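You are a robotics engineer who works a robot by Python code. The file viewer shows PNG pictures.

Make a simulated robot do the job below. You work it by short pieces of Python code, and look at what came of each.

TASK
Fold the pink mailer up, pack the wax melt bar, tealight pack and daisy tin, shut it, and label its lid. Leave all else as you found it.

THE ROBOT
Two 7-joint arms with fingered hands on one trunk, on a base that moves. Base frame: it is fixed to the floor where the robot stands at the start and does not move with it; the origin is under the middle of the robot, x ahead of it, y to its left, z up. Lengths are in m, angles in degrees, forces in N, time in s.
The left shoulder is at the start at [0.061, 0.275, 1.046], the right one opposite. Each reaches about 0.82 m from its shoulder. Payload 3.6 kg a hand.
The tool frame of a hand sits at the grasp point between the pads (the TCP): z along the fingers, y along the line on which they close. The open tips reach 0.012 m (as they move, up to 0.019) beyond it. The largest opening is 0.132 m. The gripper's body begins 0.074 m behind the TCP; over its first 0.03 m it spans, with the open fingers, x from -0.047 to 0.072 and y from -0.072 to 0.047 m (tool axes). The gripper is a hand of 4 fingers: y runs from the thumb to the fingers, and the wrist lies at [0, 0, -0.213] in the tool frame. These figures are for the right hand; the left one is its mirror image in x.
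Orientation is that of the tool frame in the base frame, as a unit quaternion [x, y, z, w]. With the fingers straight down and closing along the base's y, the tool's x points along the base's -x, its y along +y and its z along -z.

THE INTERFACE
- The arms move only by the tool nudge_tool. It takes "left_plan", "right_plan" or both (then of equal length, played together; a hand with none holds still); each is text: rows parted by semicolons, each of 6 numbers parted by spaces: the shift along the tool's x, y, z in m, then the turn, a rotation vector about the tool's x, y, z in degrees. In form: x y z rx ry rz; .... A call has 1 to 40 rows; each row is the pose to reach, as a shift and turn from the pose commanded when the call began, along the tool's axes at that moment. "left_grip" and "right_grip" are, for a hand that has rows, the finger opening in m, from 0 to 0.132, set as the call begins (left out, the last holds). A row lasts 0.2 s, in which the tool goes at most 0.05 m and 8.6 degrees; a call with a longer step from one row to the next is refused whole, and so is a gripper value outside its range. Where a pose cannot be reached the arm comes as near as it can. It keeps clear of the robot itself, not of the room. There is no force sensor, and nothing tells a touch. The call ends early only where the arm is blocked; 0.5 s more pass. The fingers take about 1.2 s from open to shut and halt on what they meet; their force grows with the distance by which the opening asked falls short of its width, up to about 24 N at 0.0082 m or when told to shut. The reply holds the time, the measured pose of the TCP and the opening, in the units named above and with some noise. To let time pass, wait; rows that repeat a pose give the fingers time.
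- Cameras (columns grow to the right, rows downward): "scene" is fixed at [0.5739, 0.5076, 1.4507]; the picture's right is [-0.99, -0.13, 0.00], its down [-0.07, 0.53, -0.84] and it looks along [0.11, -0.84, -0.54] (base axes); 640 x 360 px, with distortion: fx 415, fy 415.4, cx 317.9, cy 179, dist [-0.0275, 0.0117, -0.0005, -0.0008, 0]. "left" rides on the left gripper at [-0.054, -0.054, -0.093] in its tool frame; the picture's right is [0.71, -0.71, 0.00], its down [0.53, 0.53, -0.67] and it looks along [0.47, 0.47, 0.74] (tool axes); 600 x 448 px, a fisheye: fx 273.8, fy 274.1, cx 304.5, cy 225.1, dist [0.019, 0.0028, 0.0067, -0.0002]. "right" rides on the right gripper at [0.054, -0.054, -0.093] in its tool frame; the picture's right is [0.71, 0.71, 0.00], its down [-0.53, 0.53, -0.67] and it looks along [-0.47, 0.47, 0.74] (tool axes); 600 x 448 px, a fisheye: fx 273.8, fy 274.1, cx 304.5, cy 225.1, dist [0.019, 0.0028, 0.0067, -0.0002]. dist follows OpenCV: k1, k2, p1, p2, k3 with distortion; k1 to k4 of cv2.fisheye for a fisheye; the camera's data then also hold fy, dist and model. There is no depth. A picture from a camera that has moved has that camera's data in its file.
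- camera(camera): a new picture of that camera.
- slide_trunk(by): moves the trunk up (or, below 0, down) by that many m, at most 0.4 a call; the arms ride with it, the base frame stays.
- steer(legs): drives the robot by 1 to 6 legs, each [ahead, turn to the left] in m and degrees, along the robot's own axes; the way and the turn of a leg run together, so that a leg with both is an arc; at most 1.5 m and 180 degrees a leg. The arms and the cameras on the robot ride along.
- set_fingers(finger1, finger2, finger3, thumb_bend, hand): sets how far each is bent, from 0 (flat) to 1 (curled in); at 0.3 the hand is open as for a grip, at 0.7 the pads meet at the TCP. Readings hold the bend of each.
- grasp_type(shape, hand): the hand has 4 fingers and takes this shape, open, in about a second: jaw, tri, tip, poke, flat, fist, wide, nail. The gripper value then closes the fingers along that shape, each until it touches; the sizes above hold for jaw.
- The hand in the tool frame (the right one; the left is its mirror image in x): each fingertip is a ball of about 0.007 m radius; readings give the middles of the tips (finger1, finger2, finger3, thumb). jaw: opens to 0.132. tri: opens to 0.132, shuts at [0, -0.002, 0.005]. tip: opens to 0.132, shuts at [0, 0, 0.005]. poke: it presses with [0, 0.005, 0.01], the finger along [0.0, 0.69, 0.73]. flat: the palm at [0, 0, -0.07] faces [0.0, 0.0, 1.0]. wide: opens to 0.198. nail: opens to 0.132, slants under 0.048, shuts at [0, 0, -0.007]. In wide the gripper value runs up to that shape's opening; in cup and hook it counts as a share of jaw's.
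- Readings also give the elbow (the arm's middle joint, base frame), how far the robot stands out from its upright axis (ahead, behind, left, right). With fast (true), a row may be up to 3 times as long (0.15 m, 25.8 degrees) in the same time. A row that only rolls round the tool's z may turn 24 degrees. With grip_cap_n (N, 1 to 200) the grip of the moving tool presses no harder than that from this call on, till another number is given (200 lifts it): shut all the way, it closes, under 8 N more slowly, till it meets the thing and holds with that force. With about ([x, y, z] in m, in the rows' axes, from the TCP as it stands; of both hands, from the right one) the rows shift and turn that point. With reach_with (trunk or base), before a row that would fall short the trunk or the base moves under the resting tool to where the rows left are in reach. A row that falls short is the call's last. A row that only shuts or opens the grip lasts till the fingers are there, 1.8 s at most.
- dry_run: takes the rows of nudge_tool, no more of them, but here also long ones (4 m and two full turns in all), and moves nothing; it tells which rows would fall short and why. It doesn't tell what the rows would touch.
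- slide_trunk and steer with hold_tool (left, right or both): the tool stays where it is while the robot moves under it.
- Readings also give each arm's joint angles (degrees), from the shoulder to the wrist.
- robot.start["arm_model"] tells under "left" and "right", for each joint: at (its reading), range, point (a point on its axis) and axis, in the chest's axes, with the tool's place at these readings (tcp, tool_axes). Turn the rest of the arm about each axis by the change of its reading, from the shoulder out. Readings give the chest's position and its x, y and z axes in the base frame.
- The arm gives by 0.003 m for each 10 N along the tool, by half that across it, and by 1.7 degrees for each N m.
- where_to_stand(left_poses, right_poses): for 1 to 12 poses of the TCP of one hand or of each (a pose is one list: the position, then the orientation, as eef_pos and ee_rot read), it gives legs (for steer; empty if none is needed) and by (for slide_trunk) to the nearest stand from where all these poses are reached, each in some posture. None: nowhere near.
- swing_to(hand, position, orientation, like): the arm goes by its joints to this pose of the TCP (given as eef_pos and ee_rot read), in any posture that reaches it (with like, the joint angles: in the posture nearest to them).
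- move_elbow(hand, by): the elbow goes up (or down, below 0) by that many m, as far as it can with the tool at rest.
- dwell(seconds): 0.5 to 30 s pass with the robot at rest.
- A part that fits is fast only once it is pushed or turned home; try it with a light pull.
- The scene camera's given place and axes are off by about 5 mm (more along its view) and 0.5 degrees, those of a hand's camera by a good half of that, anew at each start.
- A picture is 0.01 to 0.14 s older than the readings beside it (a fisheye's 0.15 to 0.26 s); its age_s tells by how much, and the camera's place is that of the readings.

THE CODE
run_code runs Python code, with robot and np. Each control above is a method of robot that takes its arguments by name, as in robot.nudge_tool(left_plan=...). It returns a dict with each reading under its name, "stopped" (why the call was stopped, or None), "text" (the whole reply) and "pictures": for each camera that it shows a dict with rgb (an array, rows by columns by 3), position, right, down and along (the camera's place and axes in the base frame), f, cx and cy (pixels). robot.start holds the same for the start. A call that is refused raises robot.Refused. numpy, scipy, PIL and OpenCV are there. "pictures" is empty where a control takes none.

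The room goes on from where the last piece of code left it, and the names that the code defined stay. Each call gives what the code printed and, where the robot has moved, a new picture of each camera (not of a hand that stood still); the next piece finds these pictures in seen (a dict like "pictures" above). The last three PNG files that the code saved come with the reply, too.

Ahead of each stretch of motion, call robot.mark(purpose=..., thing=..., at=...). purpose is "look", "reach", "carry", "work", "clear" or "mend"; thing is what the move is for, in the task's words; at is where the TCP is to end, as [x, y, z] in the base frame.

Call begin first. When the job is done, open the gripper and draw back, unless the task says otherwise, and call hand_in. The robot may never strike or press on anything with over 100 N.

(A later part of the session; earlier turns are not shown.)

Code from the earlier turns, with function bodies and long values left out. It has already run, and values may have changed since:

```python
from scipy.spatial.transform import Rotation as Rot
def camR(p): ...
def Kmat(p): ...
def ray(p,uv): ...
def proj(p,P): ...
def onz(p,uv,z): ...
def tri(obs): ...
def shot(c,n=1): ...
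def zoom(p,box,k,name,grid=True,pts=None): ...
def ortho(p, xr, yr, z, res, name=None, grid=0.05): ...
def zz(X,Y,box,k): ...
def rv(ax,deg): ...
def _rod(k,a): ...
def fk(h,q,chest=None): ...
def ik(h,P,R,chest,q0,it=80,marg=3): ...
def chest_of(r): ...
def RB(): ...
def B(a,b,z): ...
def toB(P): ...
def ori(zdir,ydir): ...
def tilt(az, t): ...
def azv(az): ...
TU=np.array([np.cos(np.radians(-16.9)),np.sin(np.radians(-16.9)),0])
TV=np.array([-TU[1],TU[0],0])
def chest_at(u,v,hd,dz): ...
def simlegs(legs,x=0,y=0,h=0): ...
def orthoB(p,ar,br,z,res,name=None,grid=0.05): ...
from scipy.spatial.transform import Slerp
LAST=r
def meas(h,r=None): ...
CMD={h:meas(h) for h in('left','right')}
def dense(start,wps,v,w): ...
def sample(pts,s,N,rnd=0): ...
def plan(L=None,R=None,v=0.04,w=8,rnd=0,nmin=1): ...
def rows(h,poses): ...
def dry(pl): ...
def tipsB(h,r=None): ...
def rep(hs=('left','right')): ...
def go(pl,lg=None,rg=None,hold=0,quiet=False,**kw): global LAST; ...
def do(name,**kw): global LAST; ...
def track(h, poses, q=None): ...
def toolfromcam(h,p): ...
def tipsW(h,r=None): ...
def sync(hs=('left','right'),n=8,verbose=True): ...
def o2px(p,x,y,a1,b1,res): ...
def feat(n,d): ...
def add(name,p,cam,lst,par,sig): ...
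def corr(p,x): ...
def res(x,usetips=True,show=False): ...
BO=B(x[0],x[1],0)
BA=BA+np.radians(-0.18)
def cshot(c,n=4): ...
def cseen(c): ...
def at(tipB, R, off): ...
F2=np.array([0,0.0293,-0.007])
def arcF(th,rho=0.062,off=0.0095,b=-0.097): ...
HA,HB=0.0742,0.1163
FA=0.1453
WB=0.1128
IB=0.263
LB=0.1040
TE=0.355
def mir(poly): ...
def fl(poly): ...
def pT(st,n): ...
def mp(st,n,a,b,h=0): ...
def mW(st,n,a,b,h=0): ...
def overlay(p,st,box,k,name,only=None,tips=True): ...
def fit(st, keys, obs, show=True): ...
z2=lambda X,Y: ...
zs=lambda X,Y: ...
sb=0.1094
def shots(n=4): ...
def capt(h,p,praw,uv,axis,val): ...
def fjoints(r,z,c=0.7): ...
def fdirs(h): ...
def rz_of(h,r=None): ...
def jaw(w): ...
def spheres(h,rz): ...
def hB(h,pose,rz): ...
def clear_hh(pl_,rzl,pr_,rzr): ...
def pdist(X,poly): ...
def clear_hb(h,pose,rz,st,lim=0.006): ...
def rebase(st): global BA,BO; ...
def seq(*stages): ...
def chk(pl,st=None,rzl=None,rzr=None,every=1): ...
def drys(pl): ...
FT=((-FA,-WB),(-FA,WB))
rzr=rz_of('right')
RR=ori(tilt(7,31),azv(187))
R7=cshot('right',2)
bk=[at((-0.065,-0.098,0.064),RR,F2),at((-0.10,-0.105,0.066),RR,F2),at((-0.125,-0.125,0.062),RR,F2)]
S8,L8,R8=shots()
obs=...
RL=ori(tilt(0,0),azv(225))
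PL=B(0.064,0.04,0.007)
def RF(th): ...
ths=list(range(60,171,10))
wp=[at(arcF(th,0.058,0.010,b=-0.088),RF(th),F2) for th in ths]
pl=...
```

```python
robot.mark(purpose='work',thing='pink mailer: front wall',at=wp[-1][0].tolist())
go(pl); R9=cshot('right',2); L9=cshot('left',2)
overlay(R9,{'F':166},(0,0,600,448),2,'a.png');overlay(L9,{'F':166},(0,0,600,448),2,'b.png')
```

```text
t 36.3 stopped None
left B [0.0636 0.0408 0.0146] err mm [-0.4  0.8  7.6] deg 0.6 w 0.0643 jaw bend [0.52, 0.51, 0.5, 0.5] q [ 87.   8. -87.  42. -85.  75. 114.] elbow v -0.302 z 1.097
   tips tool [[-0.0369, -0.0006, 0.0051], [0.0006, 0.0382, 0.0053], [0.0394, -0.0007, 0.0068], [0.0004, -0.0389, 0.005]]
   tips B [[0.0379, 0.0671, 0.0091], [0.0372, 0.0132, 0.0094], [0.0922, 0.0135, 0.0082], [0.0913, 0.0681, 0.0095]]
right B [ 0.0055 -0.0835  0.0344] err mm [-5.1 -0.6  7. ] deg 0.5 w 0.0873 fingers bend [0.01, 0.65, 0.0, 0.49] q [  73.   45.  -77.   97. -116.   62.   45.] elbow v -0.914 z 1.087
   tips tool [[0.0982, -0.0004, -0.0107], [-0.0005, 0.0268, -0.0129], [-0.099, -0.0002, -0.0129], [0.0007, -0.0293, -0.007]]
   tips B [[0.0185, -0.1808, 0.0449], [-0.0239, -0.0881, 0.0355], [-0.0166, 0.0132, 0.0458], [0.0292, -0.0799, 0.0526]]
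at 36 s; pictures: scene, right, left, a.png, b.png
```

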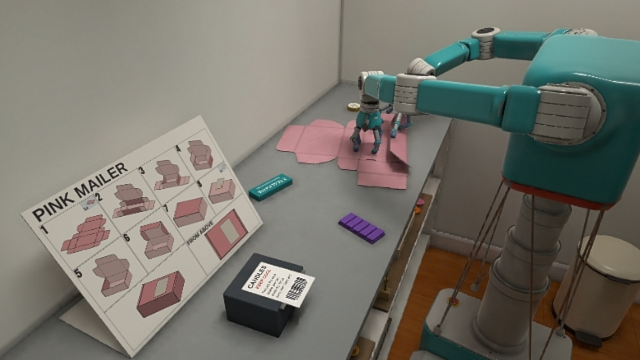

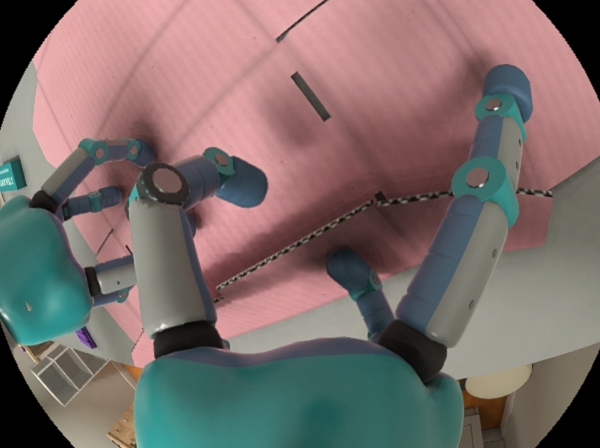

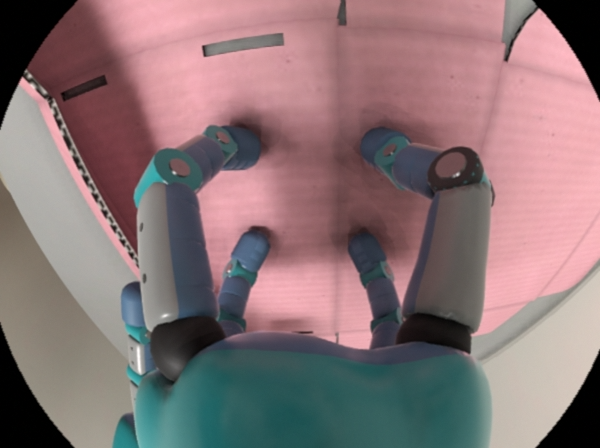

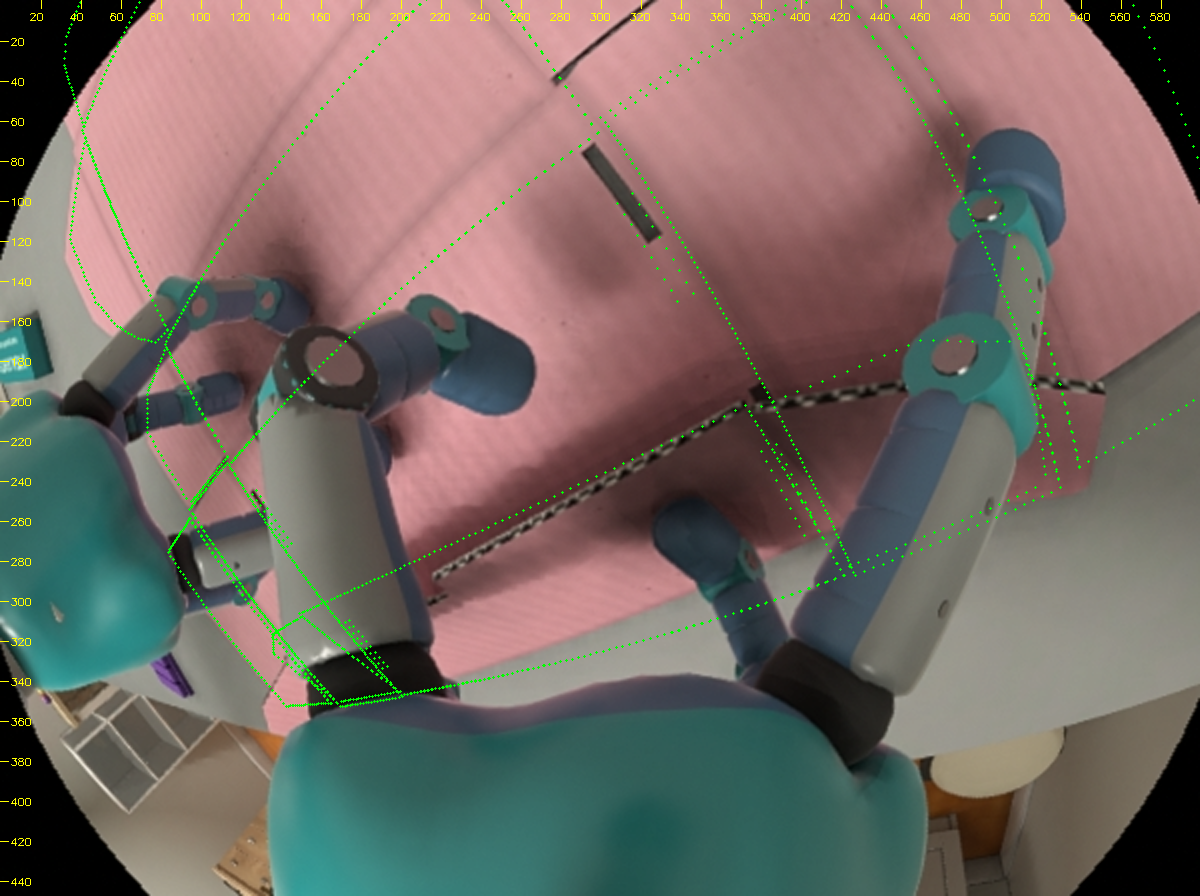

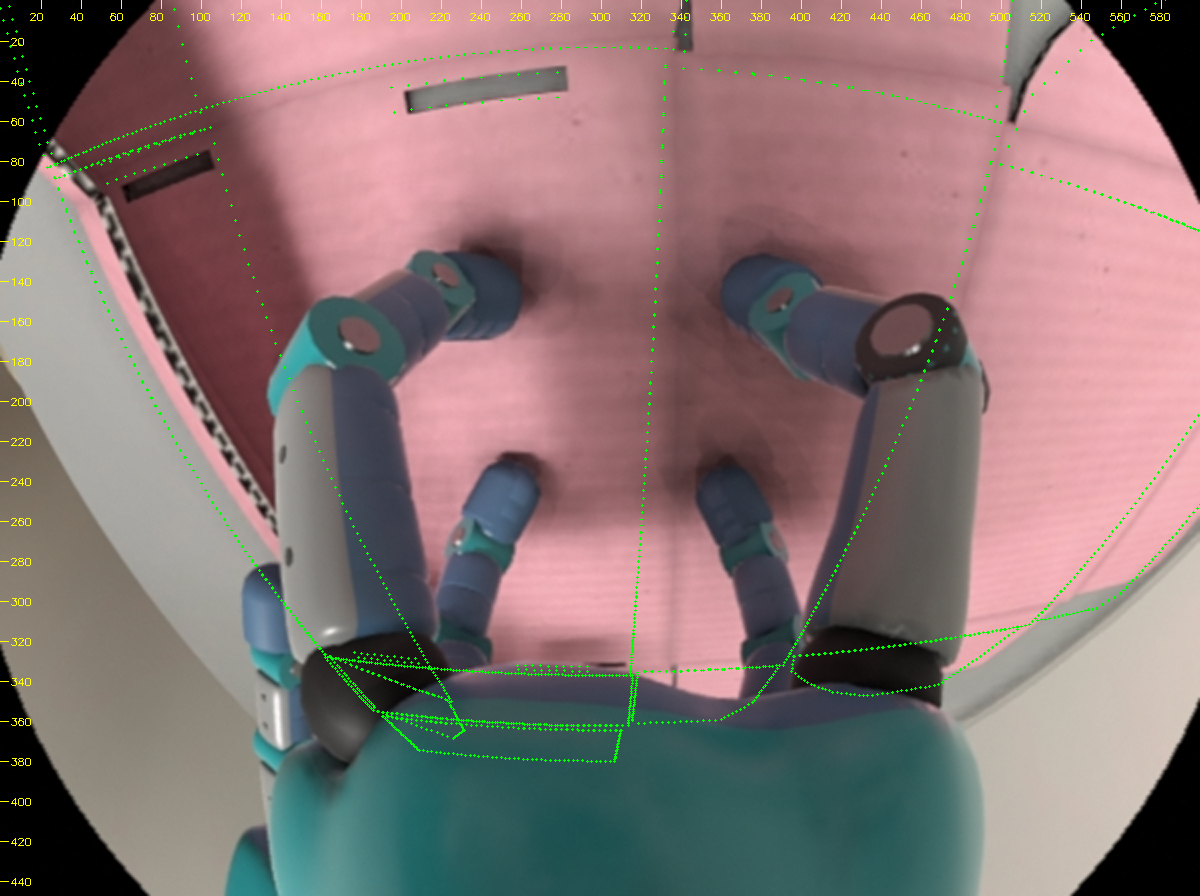

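```python
obs=[(R9,'base',0.055,-sb,z2(588,148)),(R9,'base',0.024,-sb,z2(656,238)),(R9,'base',0.0755,-WB,z2(555,82)),
(L9,'base',0.024,sb,z2(407,103)),(L9,'base',0.055,sb,z2(567,78)),(L9,'base',-0.055,sb,z2(124,193)),(L9,'base',-0.024,sb,z2(212,159)),(L9,'base',0.055,-sb,z2(626,665)),
(R9,'F',-FA,-WB,z2(745,403)),(R9,'F',-FA,-0.0105,z2(433,574)),(L9,'F',-FA,WB,z2(104,197)),(L9,'F',*FT,z2(200,400)),(R9,'FR',-0.1278,-0.1829,z2(1105,385))]
st9=fit({'F':140},['a','b','z','yaw','rx','ry','F','FR'],obs)
print(clear_hb('right',meas('right'),rz_of('right'),st9,0.012))
zoom(R9,(300,120,600,300),4,'a.png')
zoom(cshot('scene'),(340,90,440,200),9,'b.png')
```

```text
{'a': 0.0097, 'b': -0.0031, 'z': 0.0002, 'yaw': 4.1, 'rx': -0.4, 'ry': -0.1, 'F': 145.2, 'FR': -21.1} res [0.2 0.5 2.2 1.2 1.4 1.8 1.3 0.7 2.7 0.4 0.5 0.3 1.9]
['F-f2d -1', 'F-f3d -0']
at 36 s; pictures: a.png, b.png
```

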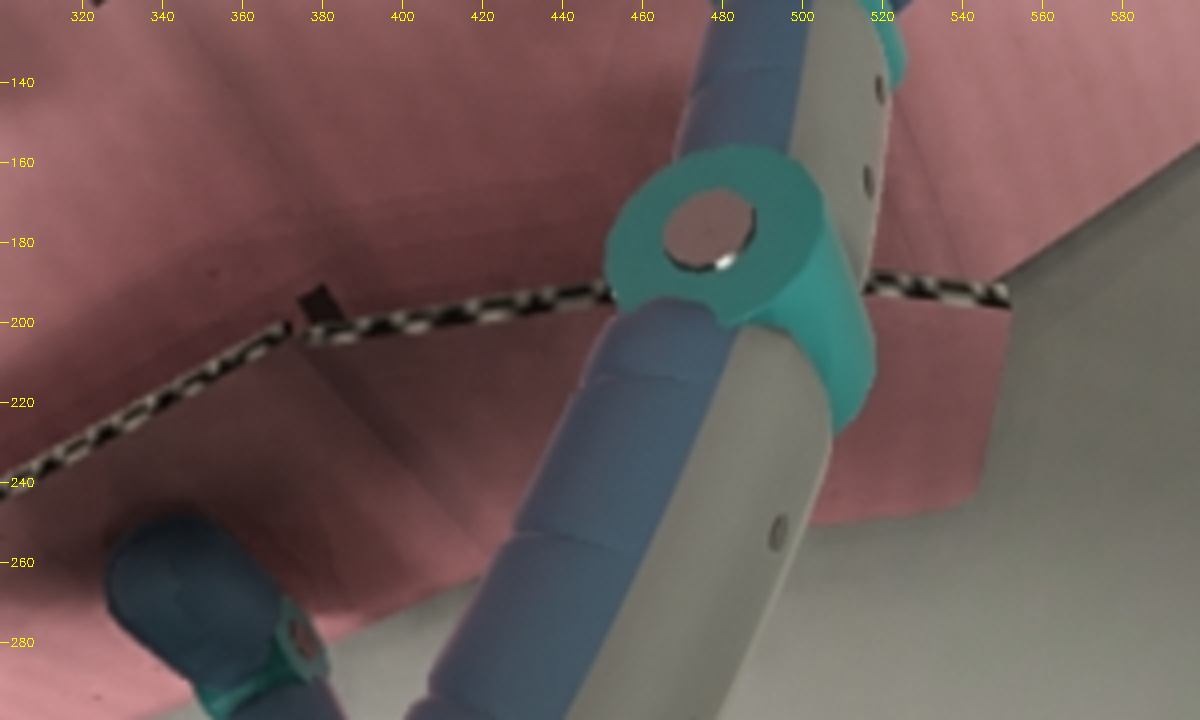

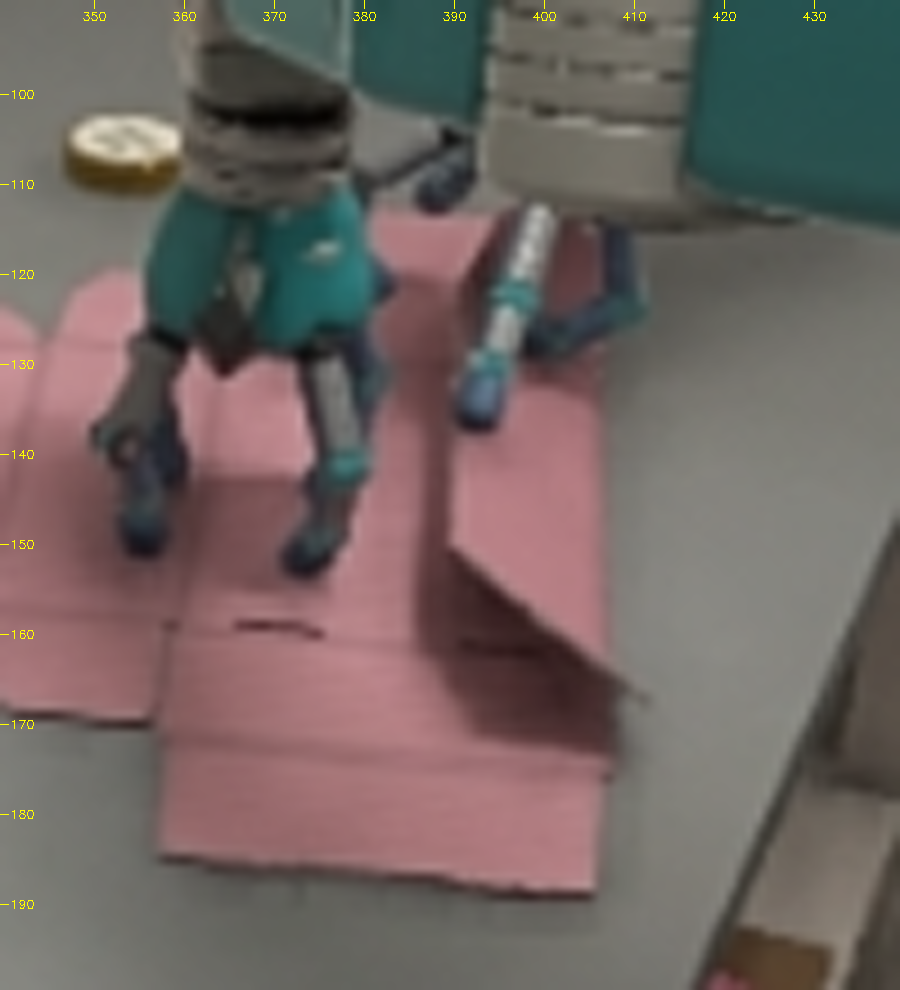

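```python
st=rebase(st9); st={'F':145}; print(BO,np.degrees(BA)); print(tipsB('right').round(4))
RR=ori(tilt(5,30),azv(185))
bk=[at((-0.045,-0.095,0.055),RR,F2),at((-0.075,-0.10,0.069),RR,F2),at((-0.12,-0.10,0.068),RR,F2)]
robot.mark(purpose='clear',thing='pink mailer: front wall',at=bk[-1][0].tolist())
pl=plan(R=bk,v=0.018,rnd=1); chk(pl); go(pl)
S10,L10,R10=shots()
overlay(R10,{'F':80},(0,0,600,448),2,'b.png'); overlay(S10,{'F':80},(270,70,470,200),7,'a.png')
```

```text
[ 0.50274746 -0.75769665  0.801     ] -2.70999814469958
[[-0.0041 -0.1779  0.0449]
 [-0.0397 -0.0824  0.0355]
 [-0.025   0.0182  0.0458]
 [ 0.0139 -0.078   0.0526]]
rows 7 hand-hand (0.0259, 'f2p', 'f3d') row 0
right end q [  71.   62.  -77.  123. -125.   61.   57.] max err 0.0 0.0 elbow v min -0.981 end -0.981
t 38.9 stopped None
right B [-0.0907 -0.098   0.0781] err mm [ 0.5 -0.5  1.5] deg 0.3 w 0.0873 fingers bend [0.01, 0.6, 0.0, 0.49] q [  69.   62.  -74.  123. -124.   62.   56.] elbow v -0.986 z 1.114
   tips tool [[0.0982, -0.0004, -0.0107], [-0.0003, 0.0286, -0.0071], [-0.099, -0.0002, -0.0129], [0.0007, -0.0293, -0.007]]
   tips B [[-0.0869, -0.1963, 0.0871], [-0.119, -0.1002, 0.07], [-0.1058, -0.0, 0.0899], [-0.0688, -0.0968, 0.0988]]
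at 39 s; pictures: scene, right, b.png, a.png
```

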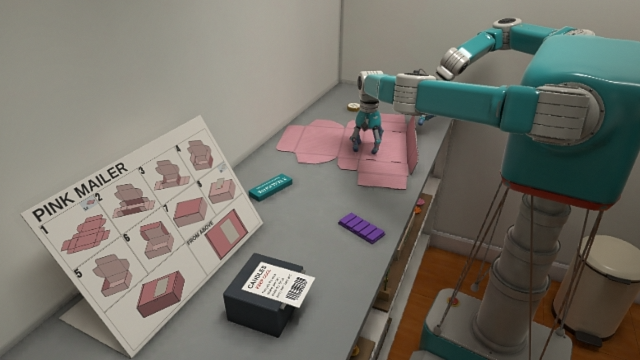

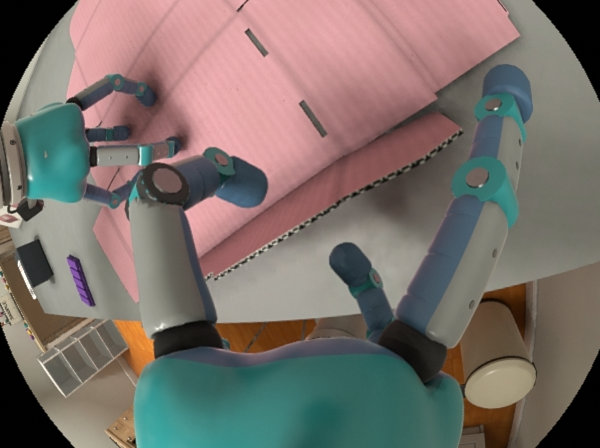

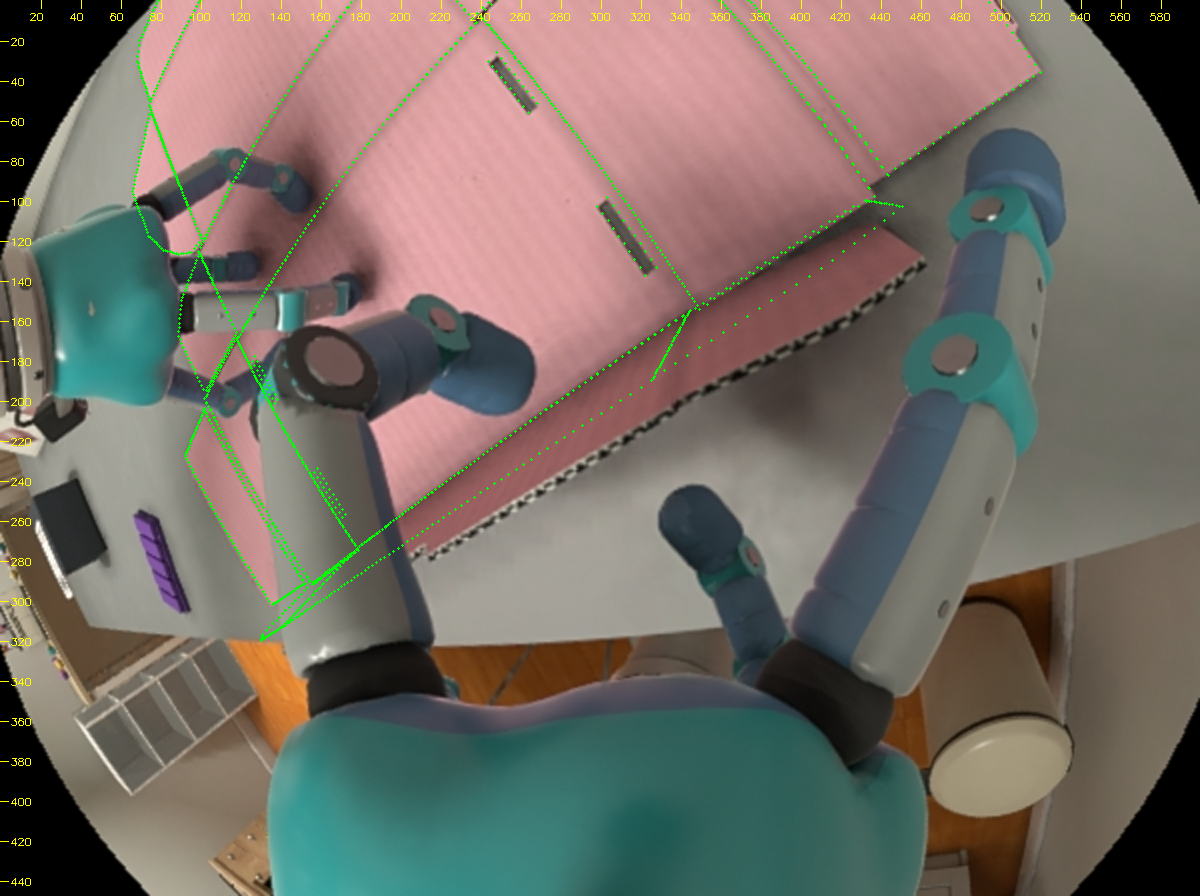

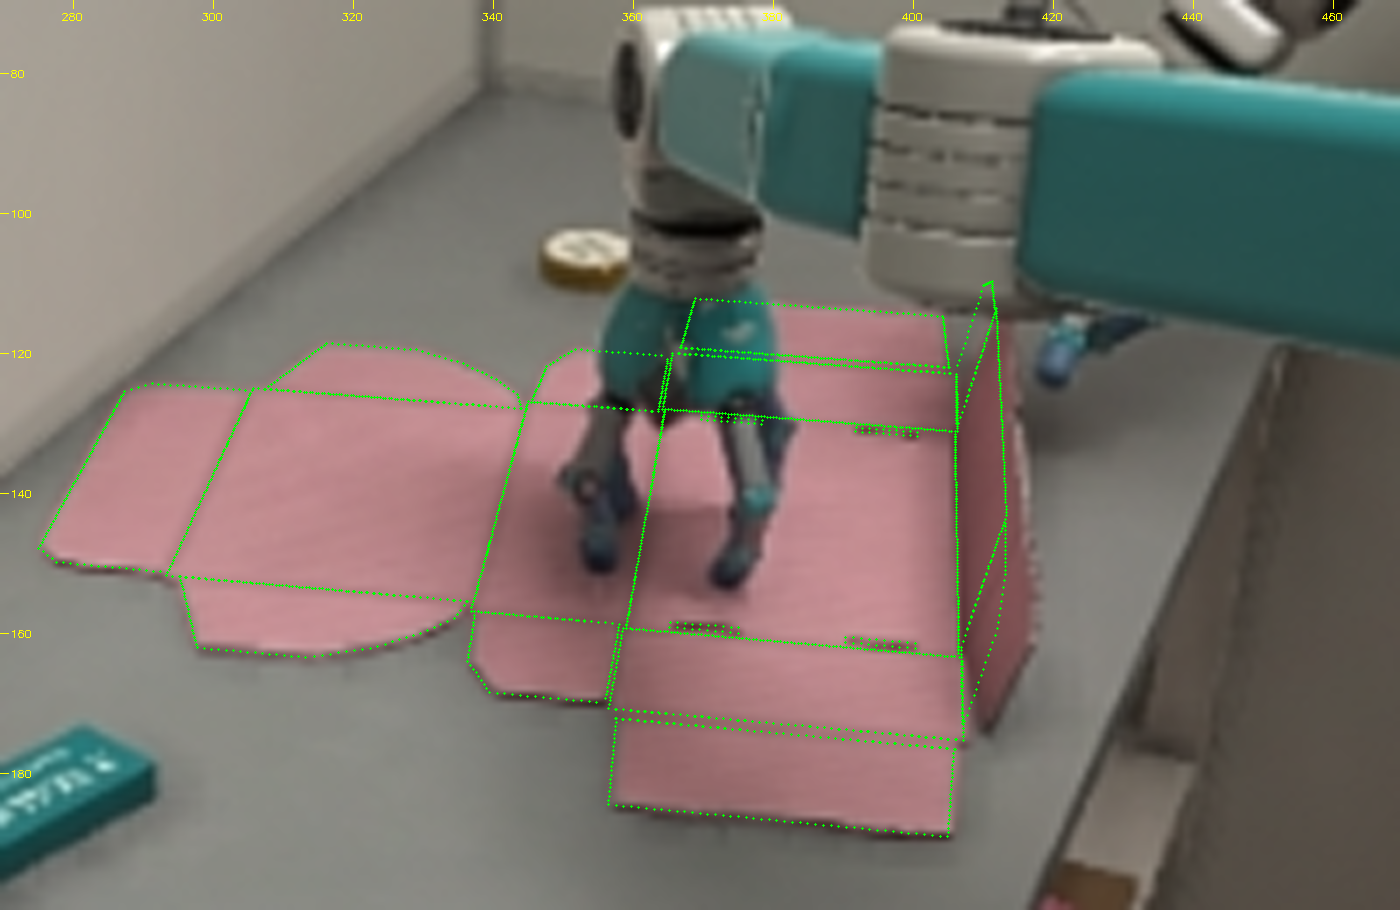

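```python
obs=[(R10,'base',-0.024,-sb,z2(602,204)),(R10,'base',-0.055,-sb,z2(650,271)),(R10,'base',0.055,-sb,z2(493,60)),(R10,'base',0.024,-sb,z2(533,110)),(R10,'IR',-0.0686,-IB,z2(1042,73)),
(R10,'F',-FA,-0.0105,z2(428,555)),(R10,'F',*FT,z2(600,444)),(R10,'FR',-0.1278,-0.1829,z2(921,260)),(R10,'FR',-0.081,-0.1829,z2(884,228)),(S10,'FL',-0.1278,0.1829,zs(1030,652)),(S10,'FL',-0.081,0.1829,zs(988,730))]
st10=fit({'F':72},['a','b','yaw','F','FR','FL'],obs)
for n,a,b in[('T',TE,0.088),('T',TE,-0.088),('base',-HA,HB),('base',-HA,-HB),('IR',-0.068,-IB),('IL',-0.068,IB)]: print(n,round(mW(st10,n,a,b)@TU,3),round(mW(st10,n,a,b)@TV,3))
for uv in[(640,643),(1000,562),(1180,530),(130,627)]:
    print(onz(R10,[z2(*uv)],0.801)[0]@np.c_[TU,TV])
```

```text
{'a': -0.0006, 'b': 0.0003, 'yaw': 0.1, 'F': 74.9, 'FR': -7.4, 'FL': -7.5} res [0.5 1.  0.9 0.4 0.9 5.  0.9 3.6 2.2 1.9 0.3]
T 1.023 -0.406
T 1.066 -0.576
base 0.6 -0.484
base 0.657 -0.71
IR 0.7 -0.85
IL 0.57 -0.341
[ 0.52586562 -0.63745661]
[ 0.53510327 -0.7951496 ]
[ 0.52637437 -0.87650933]
[0.54835411 0.22796532]
at 39 s; pictures: none, as the robot has not moved
```

```python
st={'F':74,'FL':-7,'FR':-7}
BO_keep=BO.copy()
BO=B(-0.056,0,0)   # where the blank will lie after being drawn nearer
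def tipped(psi,**k):
    p=np.radians(psi); return {**st,'ry':-psi,'a':-HA+HA*np.cos(p),'z':0.002+HA*np.sin(p),'F':66,'K':-3,'lid':-1,**k}
def orx(zdir,xdir):
    z=np.array(zdir,float); z/=np.linalg.norm(z); x=np.array(xdir,float); x=x-z*(x@z); x/=np.linalg.norm(x)
    return RB()@np.stack([x,np.cross(z,x),z],1)
def LK(az,t,roll):
    z=tilt(az,t); n=azv(az-90); d=np.cross(z,n); d=d if d[2]<0 else -d
    return orx(z,np.cos(np.radians(roll))*n+np.sin(np.radians(roll))*d)
def arcK(th,rho=0.058,off=0.0095,b=0.092):
    t=np.radians(th); return (HA+rho*np.cos(t)+off*np.sin(t),b,0.002+rho*np.sin(t)-off*np.cos(t))
rzK=[(0.016,0.005),(0.016,0.005),(0.1,-0.013),(0.016,0.005)]; F3=np.array([0.1,0,-0.013])
ch=chest_of(LAST)
for az,t,roll in[(-60,75,0),(-70,75,0),(-80,75,0),(-70,65,0),(-70,80,10)]:
    R_=LK(az,t,roll); p=at(arcK(45),R_,F3)
    q,e,er,pts=ik('left',*p,ch,[70,40,-70,60,-20,60,-20],it=40)
    print((az,t,roll),toB(p[0]).round(3),q.round(),round(e,4),'elbow',toB(pts[3]).round(2))
    for psi in(16,20,24): print('   psi',psi,clear_hb('left',p,rzK,tipped(psi)))
    for K in(35,45): print('   K',K,clear_hb('left',p,rzK,{**st,'K':K}))
```

```text
(-60, 75, 0) [0.215 0.131 0.033] [ 60.  48. -86.  88. -50. -22. -50.] 0.0 elbow [0.04 0.55 0.23]
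   psi 16 ['K-f3m 4', 'KL-f3p -4', 'DL-thm -7', 'table-f2p -6']
   psi 20 ['DL-thp -5', 'table-f2p -6']
   psi 24 ['table-f2p -6']
   K 35 ['K-f3d -7', 'KL-f3m -3', 'lid-f3d 3', 'DL-thp -9', 'table-f2p -6']
   K 45 ['K-f3m -4', 'KL-f3p -7', 'lid-f3d 4', 'DL-f3m 6', 'table-f2p -6']
(-70, 75, 0) [0.22  0.114 0.033] [ 46.  41. -58.  78. -54.   6. -67.] 0.0 elbow [0.   0.55 0.16]
   psi 16 ['K-f3m 4', 'KL-f3p -0', 'DL-thm -8', 'table-f2p -6']
   psi 20 ['DL-palm 6', 'DL-thp -5', 'table-f2p -6']
   psi 24 ['table-f2p -6']
   K 35 ['K-f3d -7', 'KL-f3m -5', 'lid-f3d 1', 'DL-f3m 2', 'DL-palm 2', 'DL-thp -8', 'table-f2p -6']
   K 45 ['K-f3m -2', 'KL-f3m -2', 'lid-f3d 4', 'DL-f3m 4', 'table-f2p -6']
(-80, 75, 0) [0.223 0.097 0.033] [ 47.  35. -51.  66. -44.  25. -83.] 0.0 elbow [0.01 0.51 0.16]
   psi 16 ['K-f3m 5', 'KL-f3p 2', 'lid-thm -4', 'DL-palm -6', 'DL-thm -9', 'table-f2p -6']
   psi 20 ['DL-palm -6', 'DL-thp -5', 'table-f2p -6']
   psi 24 ['table-f2p -6']
   K 35 ['K-f3m -7', 'KL-f3m -7', 'lid-f3d -1', 'DL-f3m -4', 'DL-palm -10', 'DL-thp -5', 'table-f2p -6']
   K 45 ['K-f3d 0', 'KL-f3m 1', 'lid-f3d 4', 'DL-f3m 4', 'table-f2p -6']
(-70, 65, 0) [0.22  0.115 0.031] [ 66.  47. -87.  81. -54.  -3. -45.] 0.0 elbow [0.05 0.53 0.26]
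   psi 16 ['K-f3m 1', 'KL-f3p -7', 'lid-thm 5', 'DL-thm -9', 'table-f2p -0']
   psi 20 ['DL-palm -4', 'DL-thp -9', 'table-f2p -0']
   psi 24 ['DL-palm 1', 'DL-thp 4', 'table-f2p -0']
   K 35 ['K-f3d -7', 'KL-f3m -2', 'lid-f3d 1', 'DL-f3m 1', 'DL-palm -3', 'DL-thp -9', 'table-f2p -0']
   K 45 ['K-f3m -4', 'KL-f3m -4', 'lid-f3m 1', 'DL-f3m -1', 'DL-palm -4', 'table-f2p -0']
(-70, 80, 10) [0.22  0.111 0.051] [ 40.  37. -47.  78. -58.  10. -80.] 0.0 elbow [-0.01  0.54  0.14]
   psi 16 ['K-f3m 4', 'KL-f3p -2', 'lid-thd -4', 'DL-f1p 3', 'DL-thd -8']
   psi 20 ['DL-palm 6', 'DL-thm -8']
   psi 24 ['DL-thp 0']
   K 35 ['K-f3d -7', 'KL-f3m -5', 'lid-f3d 1', 'DL-f3m 2', 'DL-palm 5', 'DL-thm -8']
   K 45 ['K-f3m -2', 'KL-f3m -2', 'lid-f3d 4', 'DL-f3m 4', 'DL-palm 2', 'DL-thp 3']
at 39 s; pictures: none, as the robot has not moved
```

```python
def pinchF(thw,rho=0.055,b=0.035,t=None):
    # TCP for pinching the front wall whose angle to the table is thw
    w=np.radians(thw); R=ori(tilt(0,(90-thw) if t is None else t),azv(135)@rv([0,1,0],0) if False else rv([0,1,0],-((90-thw) if t is None else t))@azv(135))
    return at((-HA-rho*np.cos(w)-0.0008*np.sin(w),b,0.002+rho*np.sin(w)),R,[0,0,0.005])
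def ori2(az,t,roll):
    # hand pointing t from straight down toward az; roll = azimuth of the tool's y before tilting
    R=np.stack([np.cross(azv(roll),[0,0,-1.]),azv(roll),[0,0,-1.]],1)
    return RB()@rv(azv(az-90),t)@R
print((RB().T@ori2(0,20,135)).round(2),(RB().T@pinchF(70)[1]).round(2))
PL,RL=CMD['left']; dv=RB()@np.array([-0.056,0,0])
pre=pinchF(74,0.108)
pl=seq(dict(L=[(PL+[0,0,0.003],RL)],R=[(CMD['right'][0]+[-0.01,0,0.03],CMD['right'][1])],v=0.03),dict(L=[(PL+[0,0,0.003]+dv,RL)],R=[pre],v=0.025))
chk(pl); drys(pl)
print(clear_hb('right',pre,jaw(0.132),st,0.02),clear_hh(pl['left'][-1],jaw(0.065),pre,jaw(0.132)))
```

```text
[[-0.66 -0.66  0.34]
 [-0.71  0.71  0.  ]
 [-0.24 -0.24 -0.94]] [[-0.66 -0.66  0.34]
 [-0.71  0.71 -0.  ]
 [-0.24 -0.24 -0.94]]
rows 9 hand-hand (0.0677, 'palm', 'f3d') row 8
left end q [ 89.  12. -91.  60. -85.  72. 128.] max err 0.0 0.0 elbow v min -0.306 end -0.287
right end q [  82.   42.  -75.  130. -110.   86.  128.] max err 0.0 0.0 elbow v min -0.989 end -0.888
every row is in reach
[] (0.0666, 'palm', 'f3d')
at 39 s; pictures: scene
```

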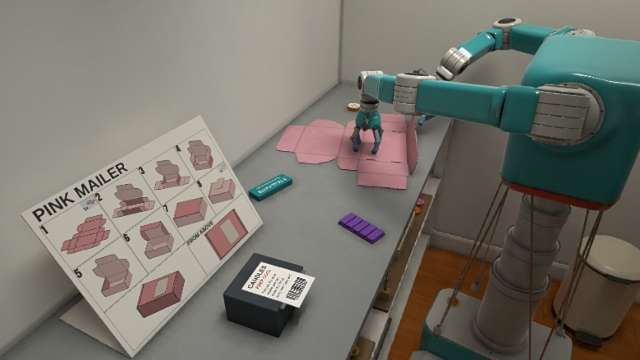

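```python
robot.mark(purpose='carry',thing='pink mailer',at=pl['left'][-1][0].tolist())
go(pl)
robot.mark(purpose='reach',thing='pink mailer: front wall',at=pinchF(74)[0].tolist())
do('grasp_type',shape='jaw',hand='right')
S11,L11,R11=shots()
overlay(R11,st,(0,0,600,448),2,'b.png'); overlay(L11,st,(0,0,600,448),2,'c.png'); overlay(S11,st,(270,70,470,200),7,'a.png')
```

```text
t 41.3 stopped None
left B [0.0591 0.0378 0.0148] err mm [ 1.8 -1.3  4.8] deg 0.3 w 0.0642 jaw bend [0.5, 0.51, 0.5, 0.51] q [ 88.  12. -88.  60. -87.  74. 128.] elbow v -0.282 z 1.110
   tips tool [[-0.039, -0.0007, 0.0048], [0.0003, 0.0395, 0.0054], [0.0391, -0.0003, 0.0053], [-0.0004, -0.0385, 0.0062]]
   tips B [[0.034, 0.0676, 0.01], [0.0295, 0.0116, 0.0093], [0.085, 0.0085, 0.0095], [0.0878, 0.0634, 0.0087]]
right B [-0.1054  0.0377  0.1097] err mm [ 0.7  2.7 -0.9] deg 0.2 w 0.0873 fingers bend [0.01, 0.6, 0.0, 0.49] q [  76.   39.  -68.  130. -112.   93.  127.] elbow v -0.885 z 1.098
   tips tool [[0.0982, -0.0004, -0.0107], [-0.0003, 0.0286, -0.0071], [-0.099, -0.0002, -0.0129], [0.0007, -0.0293, -0.007]]
   tips B [[-0.1749, -0.032, 0.1011], [-0.1266, 0.0582, 0.1111], [-0.0414, 0.1075, 0.1412], [-0.0879, 0.0165, 0.122]]
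at 42 s; pictures: scene, right, left, b.png, c.png, a.png
```

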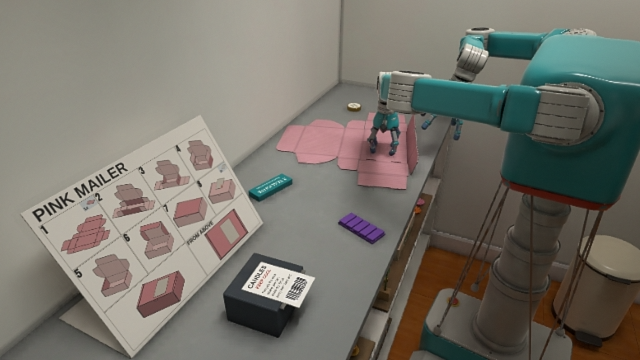

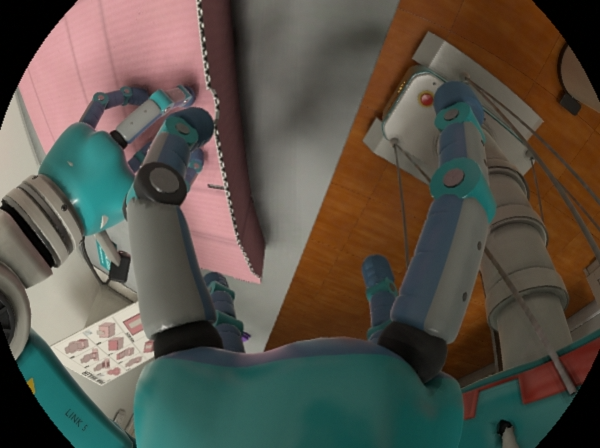

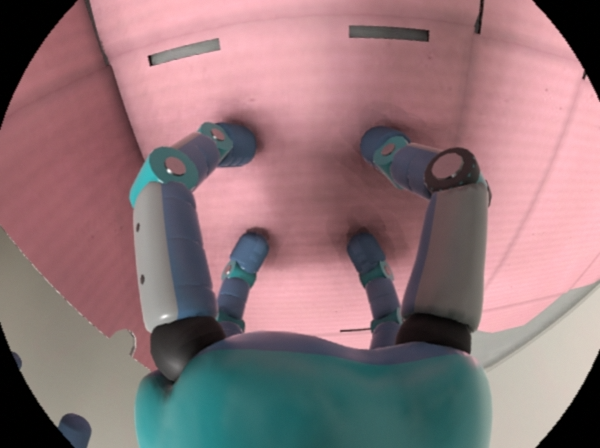

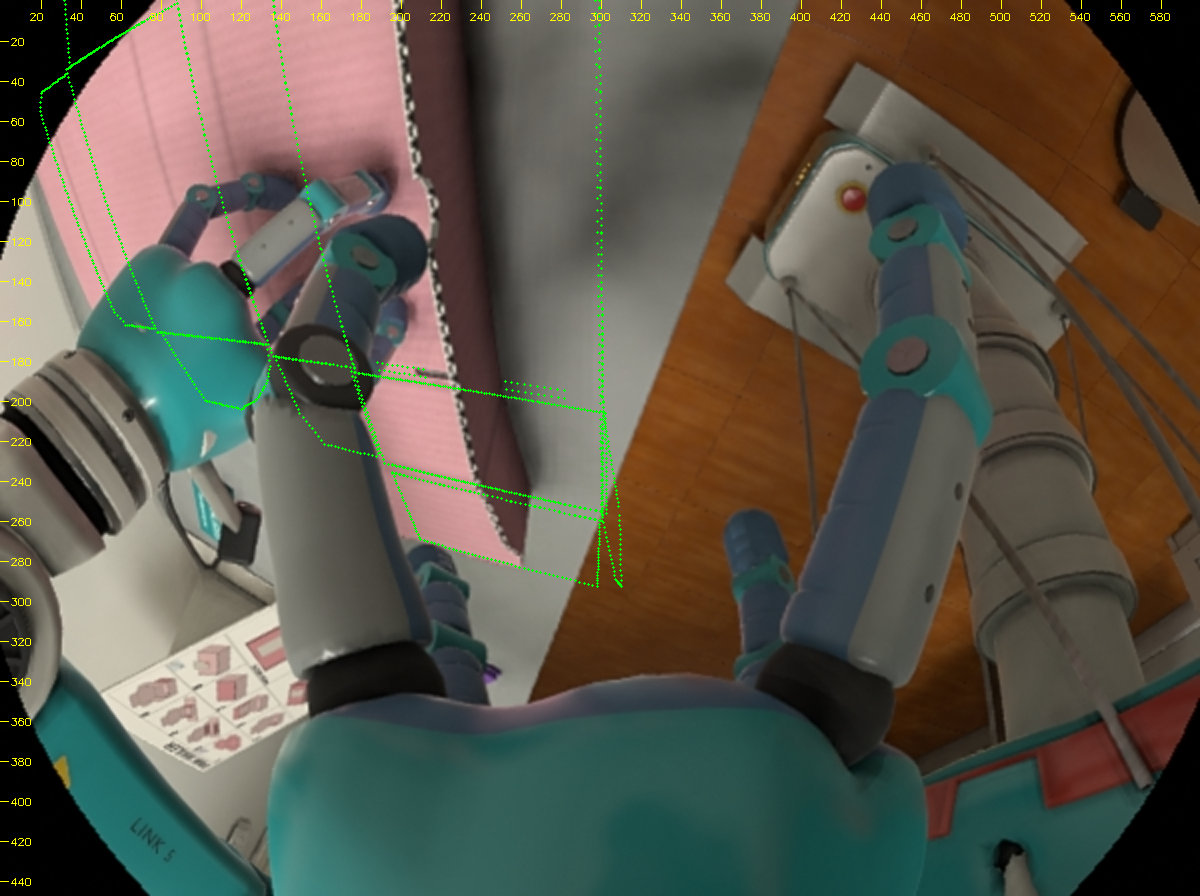

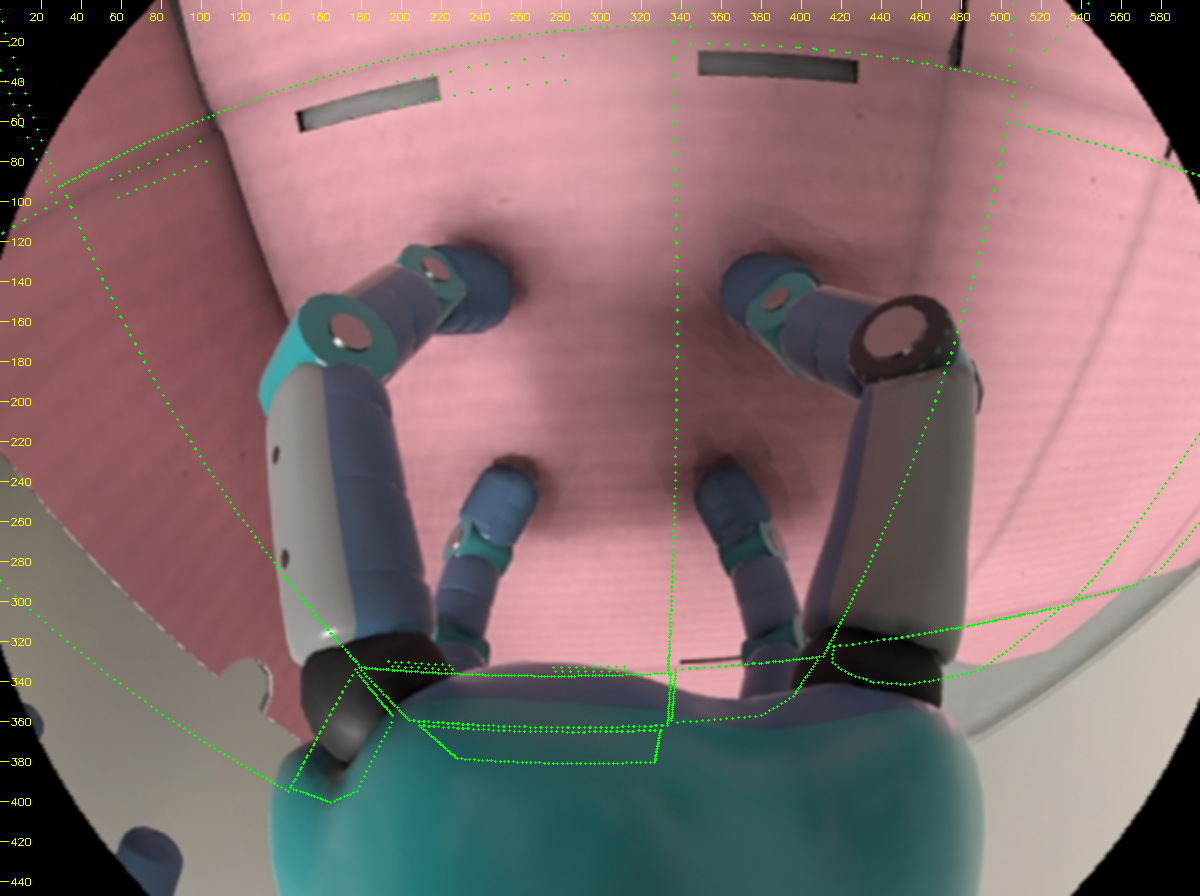

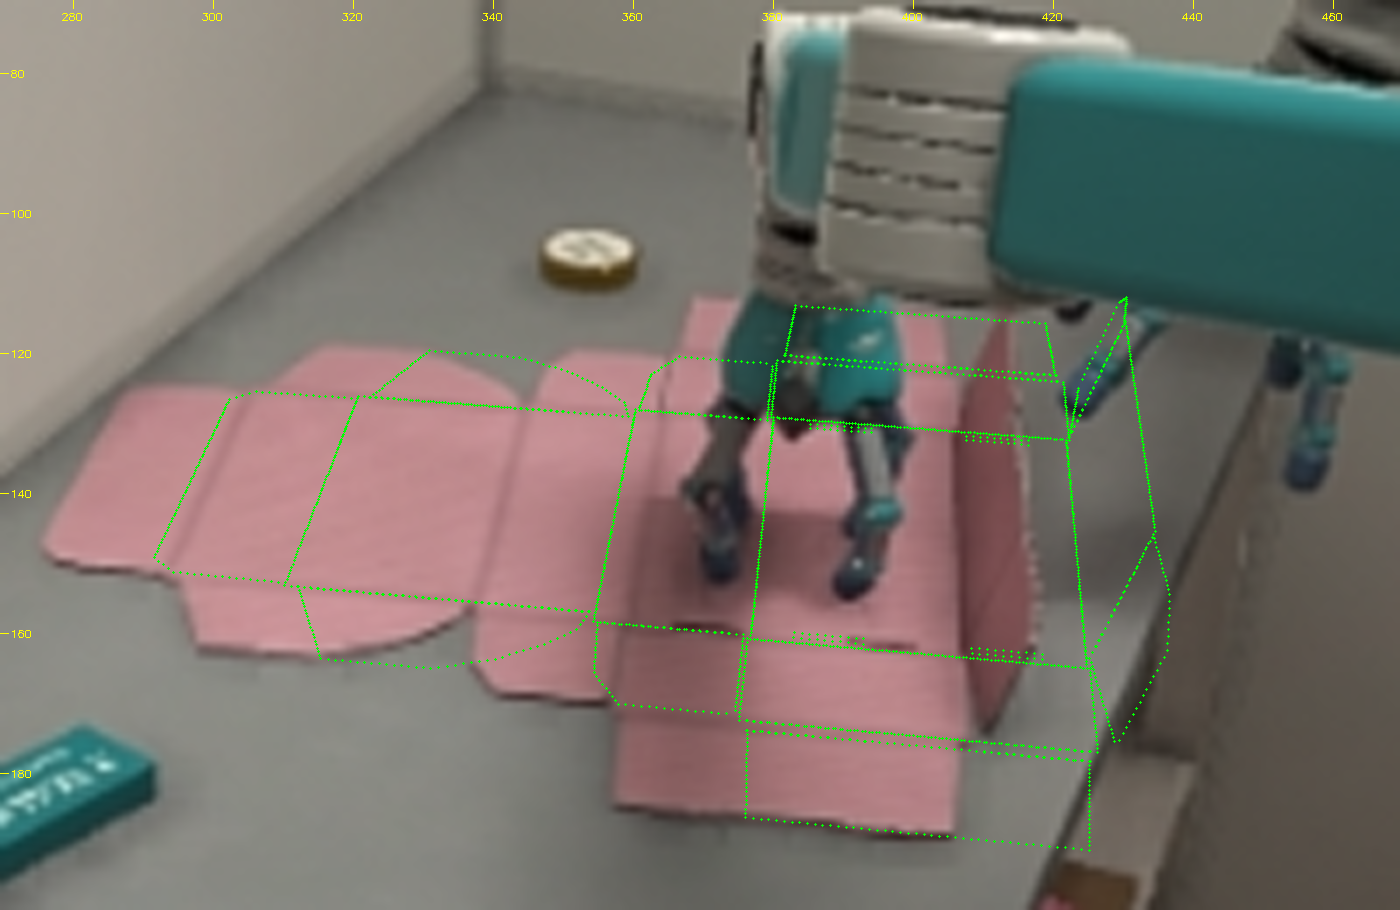

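```python
obs=[(L11,'base',0.024,sb,z2(698,63)),(L11,'base',0.055,sb,z2(858,71)),(L11,'base',-0.055,sb,z2(298,122)),(L11,'base',-0.024,sb,z2(439,88)),(L11,'base',0.024,-sb,z2(680,662)),
(R11,'base',-0.024,sb,z2(415,372)),(R11,'F',-FA,-0.0105,z2(417,177)),(R11,'F',*FT,z2(402,50)),(R11,'F',*FT,z2(445,310)),(S11,'IL',0.0686,IB,zs(612,803)),(S11,'IL',-0.0686,IB,zs(955,833)),(S11,'lid',FA,-LB,zs(523,404))]
s_=fit({**st,'a':0.055},['a','b','yaw','F'],obs); rebase(s_); print(BO,np.degrees(BA))
BO_now=BO.copy(); DR=0.055
def sh(p,da=0,db=0,dz=0): return (p[0]+RB()@np.array([da,db,dz]),p[1])
R_=LK(-78,75,10); Lin=sh(at(arcK(50),R_,F3),-DR); Lwait=sh(Lin,0,0.13,0.025)
print(toB(Lin[0]),toB(Lwait[0]))
PL,RL=CMD['left']
sl=Slerp([0,1],Rot.from_matrix([RL,R_]))
print(np.degrees(Rot.from_matrix(RL.T@R_).magnitude()))
Lw=[(PL+[0,0,0.035],RL),(B(0.03,0.11,0.085),sl(0.15).as_matrix()),(B(0.07,0.19,0.10),sl(0.4).as_matrix()),(B(0.14,0.235,0.10),sl(0.75).as_matrix()),Lwait]
pL=plan(L=Lw,v=0.035,rnd=2)['left']; print(len(pL))
RR=CMD['right']
pR=[RR]*2+plan(R=[pinchF(74,0.10),pinchF(74)],v=0.022,rnd=1)['right']; print(len(pR))
n1=len(pR)+1
pl1={'left':pL[:n1],'right':pR+[pR[-1]]}
chk(pl1,st,rzr=jaw(0.05),every=2); drys(pl1); drys({'left':pL}); track('left',pL);
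```

```text
{'a': 0.0556, 'b': -0.0002, 'yaw': 0.3, 'F': 71.2} res [1.2 2.4 2.8 1.7 2.2 0.9 1.1 0.5 1.8 0.3 0.7 0.9]
[ 0.50231461 -0.75787734  0.801     ] -2.456442664425897
[0.16363302 0.09579654 0.05373257] [0.16363302 0.22579654 0.07873257]
139.75113745510316
19
7
rows 8 hand-hand (0.0561, 'f2p', 'f3m') row 3
left end q [  90.   54.  -95.  117. -128.   61.  118.] max err 0.0 0.0 elbow v min -0.270 end -0.075
right end q [  83.   36.  -83.  113. -113.   75.  119.] max err 0.0 0.0 elbow v min -0.888 end -0.863
every row is in reach
every row is in reach
left end q [  66.   65.  -93.   88. -138.  -25.   27.] max err 0.0 0.0 elbow v min -0.270 end 0.013
at 42 s; pictures: scene
```

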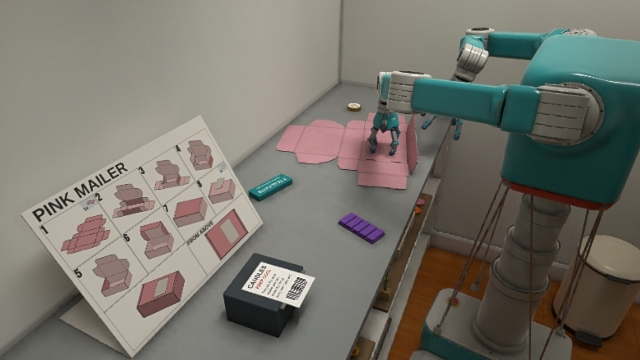

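```python
st={'F':72,'FL':-7,'FR':-7}
pR=[RR]*2+plan(R=[pinchF(72,0.10),pinchF(72)],v=0.022,rnd=1)['right']
pl1={'left':pL[:n1],'right':(pR+[pR[-1]]*3)[:n1]}
g=pinchF(72)
pR2=[g]*3+[sh(g,-DR*f) for f in(0.2,0.55,0.85,1)]+[sh(pinchF(t,0.054),-DR) for t in(66,59,52,45,38)]
psi=[0]*7+[1,6,12,18,25]; dd=[0]*3+[0.2,0.55,0.85]+[1]*6
pL2=pL[n1:]; pL2=pL2+[pL2[-1]]*(len(pR2)-len(pL2))
pl2={'left':pL2,'right':pR2}
def stt(i):
    s=tipped(psi[i],F=72-9*(psi[i]>0),K=-3*(psi[i]>0),lid=0); s['a']-=DR*dd[i]; return s
for i in range(12): print(i,clear_hb('left',pL2[i],jaw(0.02),stt(i),0.015),clear_hb('right',pR2[i],jaw(0.01),stt(i)),clear_hh(pL2[i],jaw(0.02),pR2[i],jaw(0.01)))
drys({'left':pl1['left']+pL2,'right':pl1['right']+pR2})
```

```text
0 [] ['F-f1d -0', 'F-f2d -0', 'F-f3d 0', 'F-thd 0'] (0.1555, 'palm', 'palm')
1 [] ['F-f1d -0', 'F-f2d -0', 'F-f3d 0', 'F-thd 0'] (0.1673, 'f3p', 'f3p')
2 [] ['F-f1d -0', 'F-f2d -0', 'F-f3d 0', 'F-thd 0'] (0.179, 'f3p', 'f3p')
3 [] ['F-f1d -0', 'F-f2d -0', 'F-f3d 0', 'F-thd 0'] (0.1994, 'f3p', 'f3p')
4 [] ['F-f1d -0', 'F-f2d -0', 'F-f3d 0', 'F-thd 0'] (0.2268, 'f3p', 'f3p')
5 [] ['F-f1d -0', 'F-f2d -0', 'F-f3d 0', 'F-thd 0'] (0.2516, 'f3p', 'f3p')
6 [] ['F-f1d -0', 'F-f2d -0', 'F-f3d 0', 'F-thd 0'] (0.2678, 'f3p', 'f3p')
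7 [] ['F-f1d -4', 'F-f2d -4', 'F-f3d 4', 'F-thd 4'] (0.2831, 'f3p', 'f3p')
8 [] ['F-f1d -2', 'F-f2d -2', 'F-f3d 2', 'F-thd 2'] (0.2993, 'f3p', 'f3p')
9 [] ['F-f1d -1', 'F-f2d -1', 'F-f3d 1', 'F-thd 1'] (0.3149, 'f3p', 'f3m')
10 [] ['F-f1d -1', 'F-f2d -1', 'F-f3d 1', 'F-thd 1'] (0.3286, 'f3p', 'f3m')
11 [] ['F-f1d -1', 'F-f2d -1', 'F-f3d 1', 'F-thd 1'] (0.3347, 'f3p', 'f3m')
right hand would fall short: row 20 (row 20: joint 4, 5 at its end (1 is at the shoulder); short by 0.008 m and 8.0 degrees; another posture of the arm reaches the last pose; with reach_with the robot looks for a place from which the rows are in reach)
left fingertips at the last pose, as now bent (base frame): [[0.714, -0.539, 0.886], [0.681, -0.533, 0.842], [0.638, -0.549, 0.873], [0.671, -0.556, 0.916]]
right fingertips at the last pose, as now bent (base frame): [[0.298, -0.766, 0.796], [0.303, -0.663, 0.796], [0.367, -0.667, 0.873], [0.361, -0.767, 0.875]]
at 42 s; pictures: scene
```

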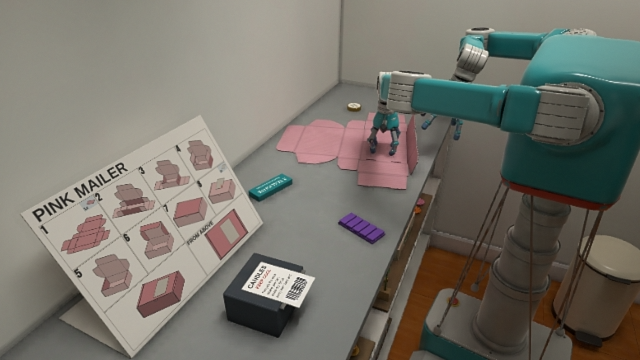

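```python
pR2=[g]*3+[sh(g,-DR*f) for f in(0.2,0.55,0.85,1)]+[sh(pinchF(t,0.054,t=u),-DR) for t,u in zip((66,59,52,45,38),(21,25,29,33,36))]
pl2={'left':pL2,'right':pR2}
drys({'left':pl1['left']+pL2,'right':pl1['right']+pR2})
robot.mark(purpose='reach',thing='pink mailer: front wall',at=g[0].tolist())
go(pl1,rg=0.05,lg=0.018)
R12=cshot('right',2); overlay(R12,st,(0,0,600,448),2,'b.png')
```

```text
every row is in reach
t 44.9 stopped None
left B [0.0666 0.1853 0.1001] err mm [-2.1  2.4  1.9] deg 0.2 w 0.0176 jaw bend [0.65, 0.65, 0.65, 0.64] q [  94.   54.  -98.  118. -128.   59.  120.] elbow v -0.078 z 1.196
   tips tool [[-0.0158, -0.0003, 0.0043], [0.0002, 0.0151, 0.0051], [0.0159, -0.0002, 0.0051], [0.0008, -0.0156, 0.0057]]
   tips B [[0.0706, 0.1989, 0.0919], [0.0557, 0.1827, 0.0888], [0.0674, 0.1686, 0.1008], [0.0829, 0.1835, 0.103]]
right B [-0.0941  0.0358  0.0601] err mm [-0.6  0.8  1. ] deg 0.3 w 0.0496 jaw bend [0.55, 0.55, 0.55, 0.55] q [  73.   35.  -72.  115. -120.   85.  117.] elbow v -0.868 z 1.070
   tips tool [[0.032, 0.0004, 0.0042], [-0.0008, 0.0326, 0.0048], [-0.0311, 0.0, 0.005], [0.0004, -0.0316, 0.0051]]
   tips B [[-0.1147, 0.0135, 0.0492], [-0.114, 0.0594, 0.0486], [-0.0716, 0.0577, 0.062], [-0.0716, 0.0131, 0.0621]]
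at 45 s; pictures: scene, right, left, b.png
```

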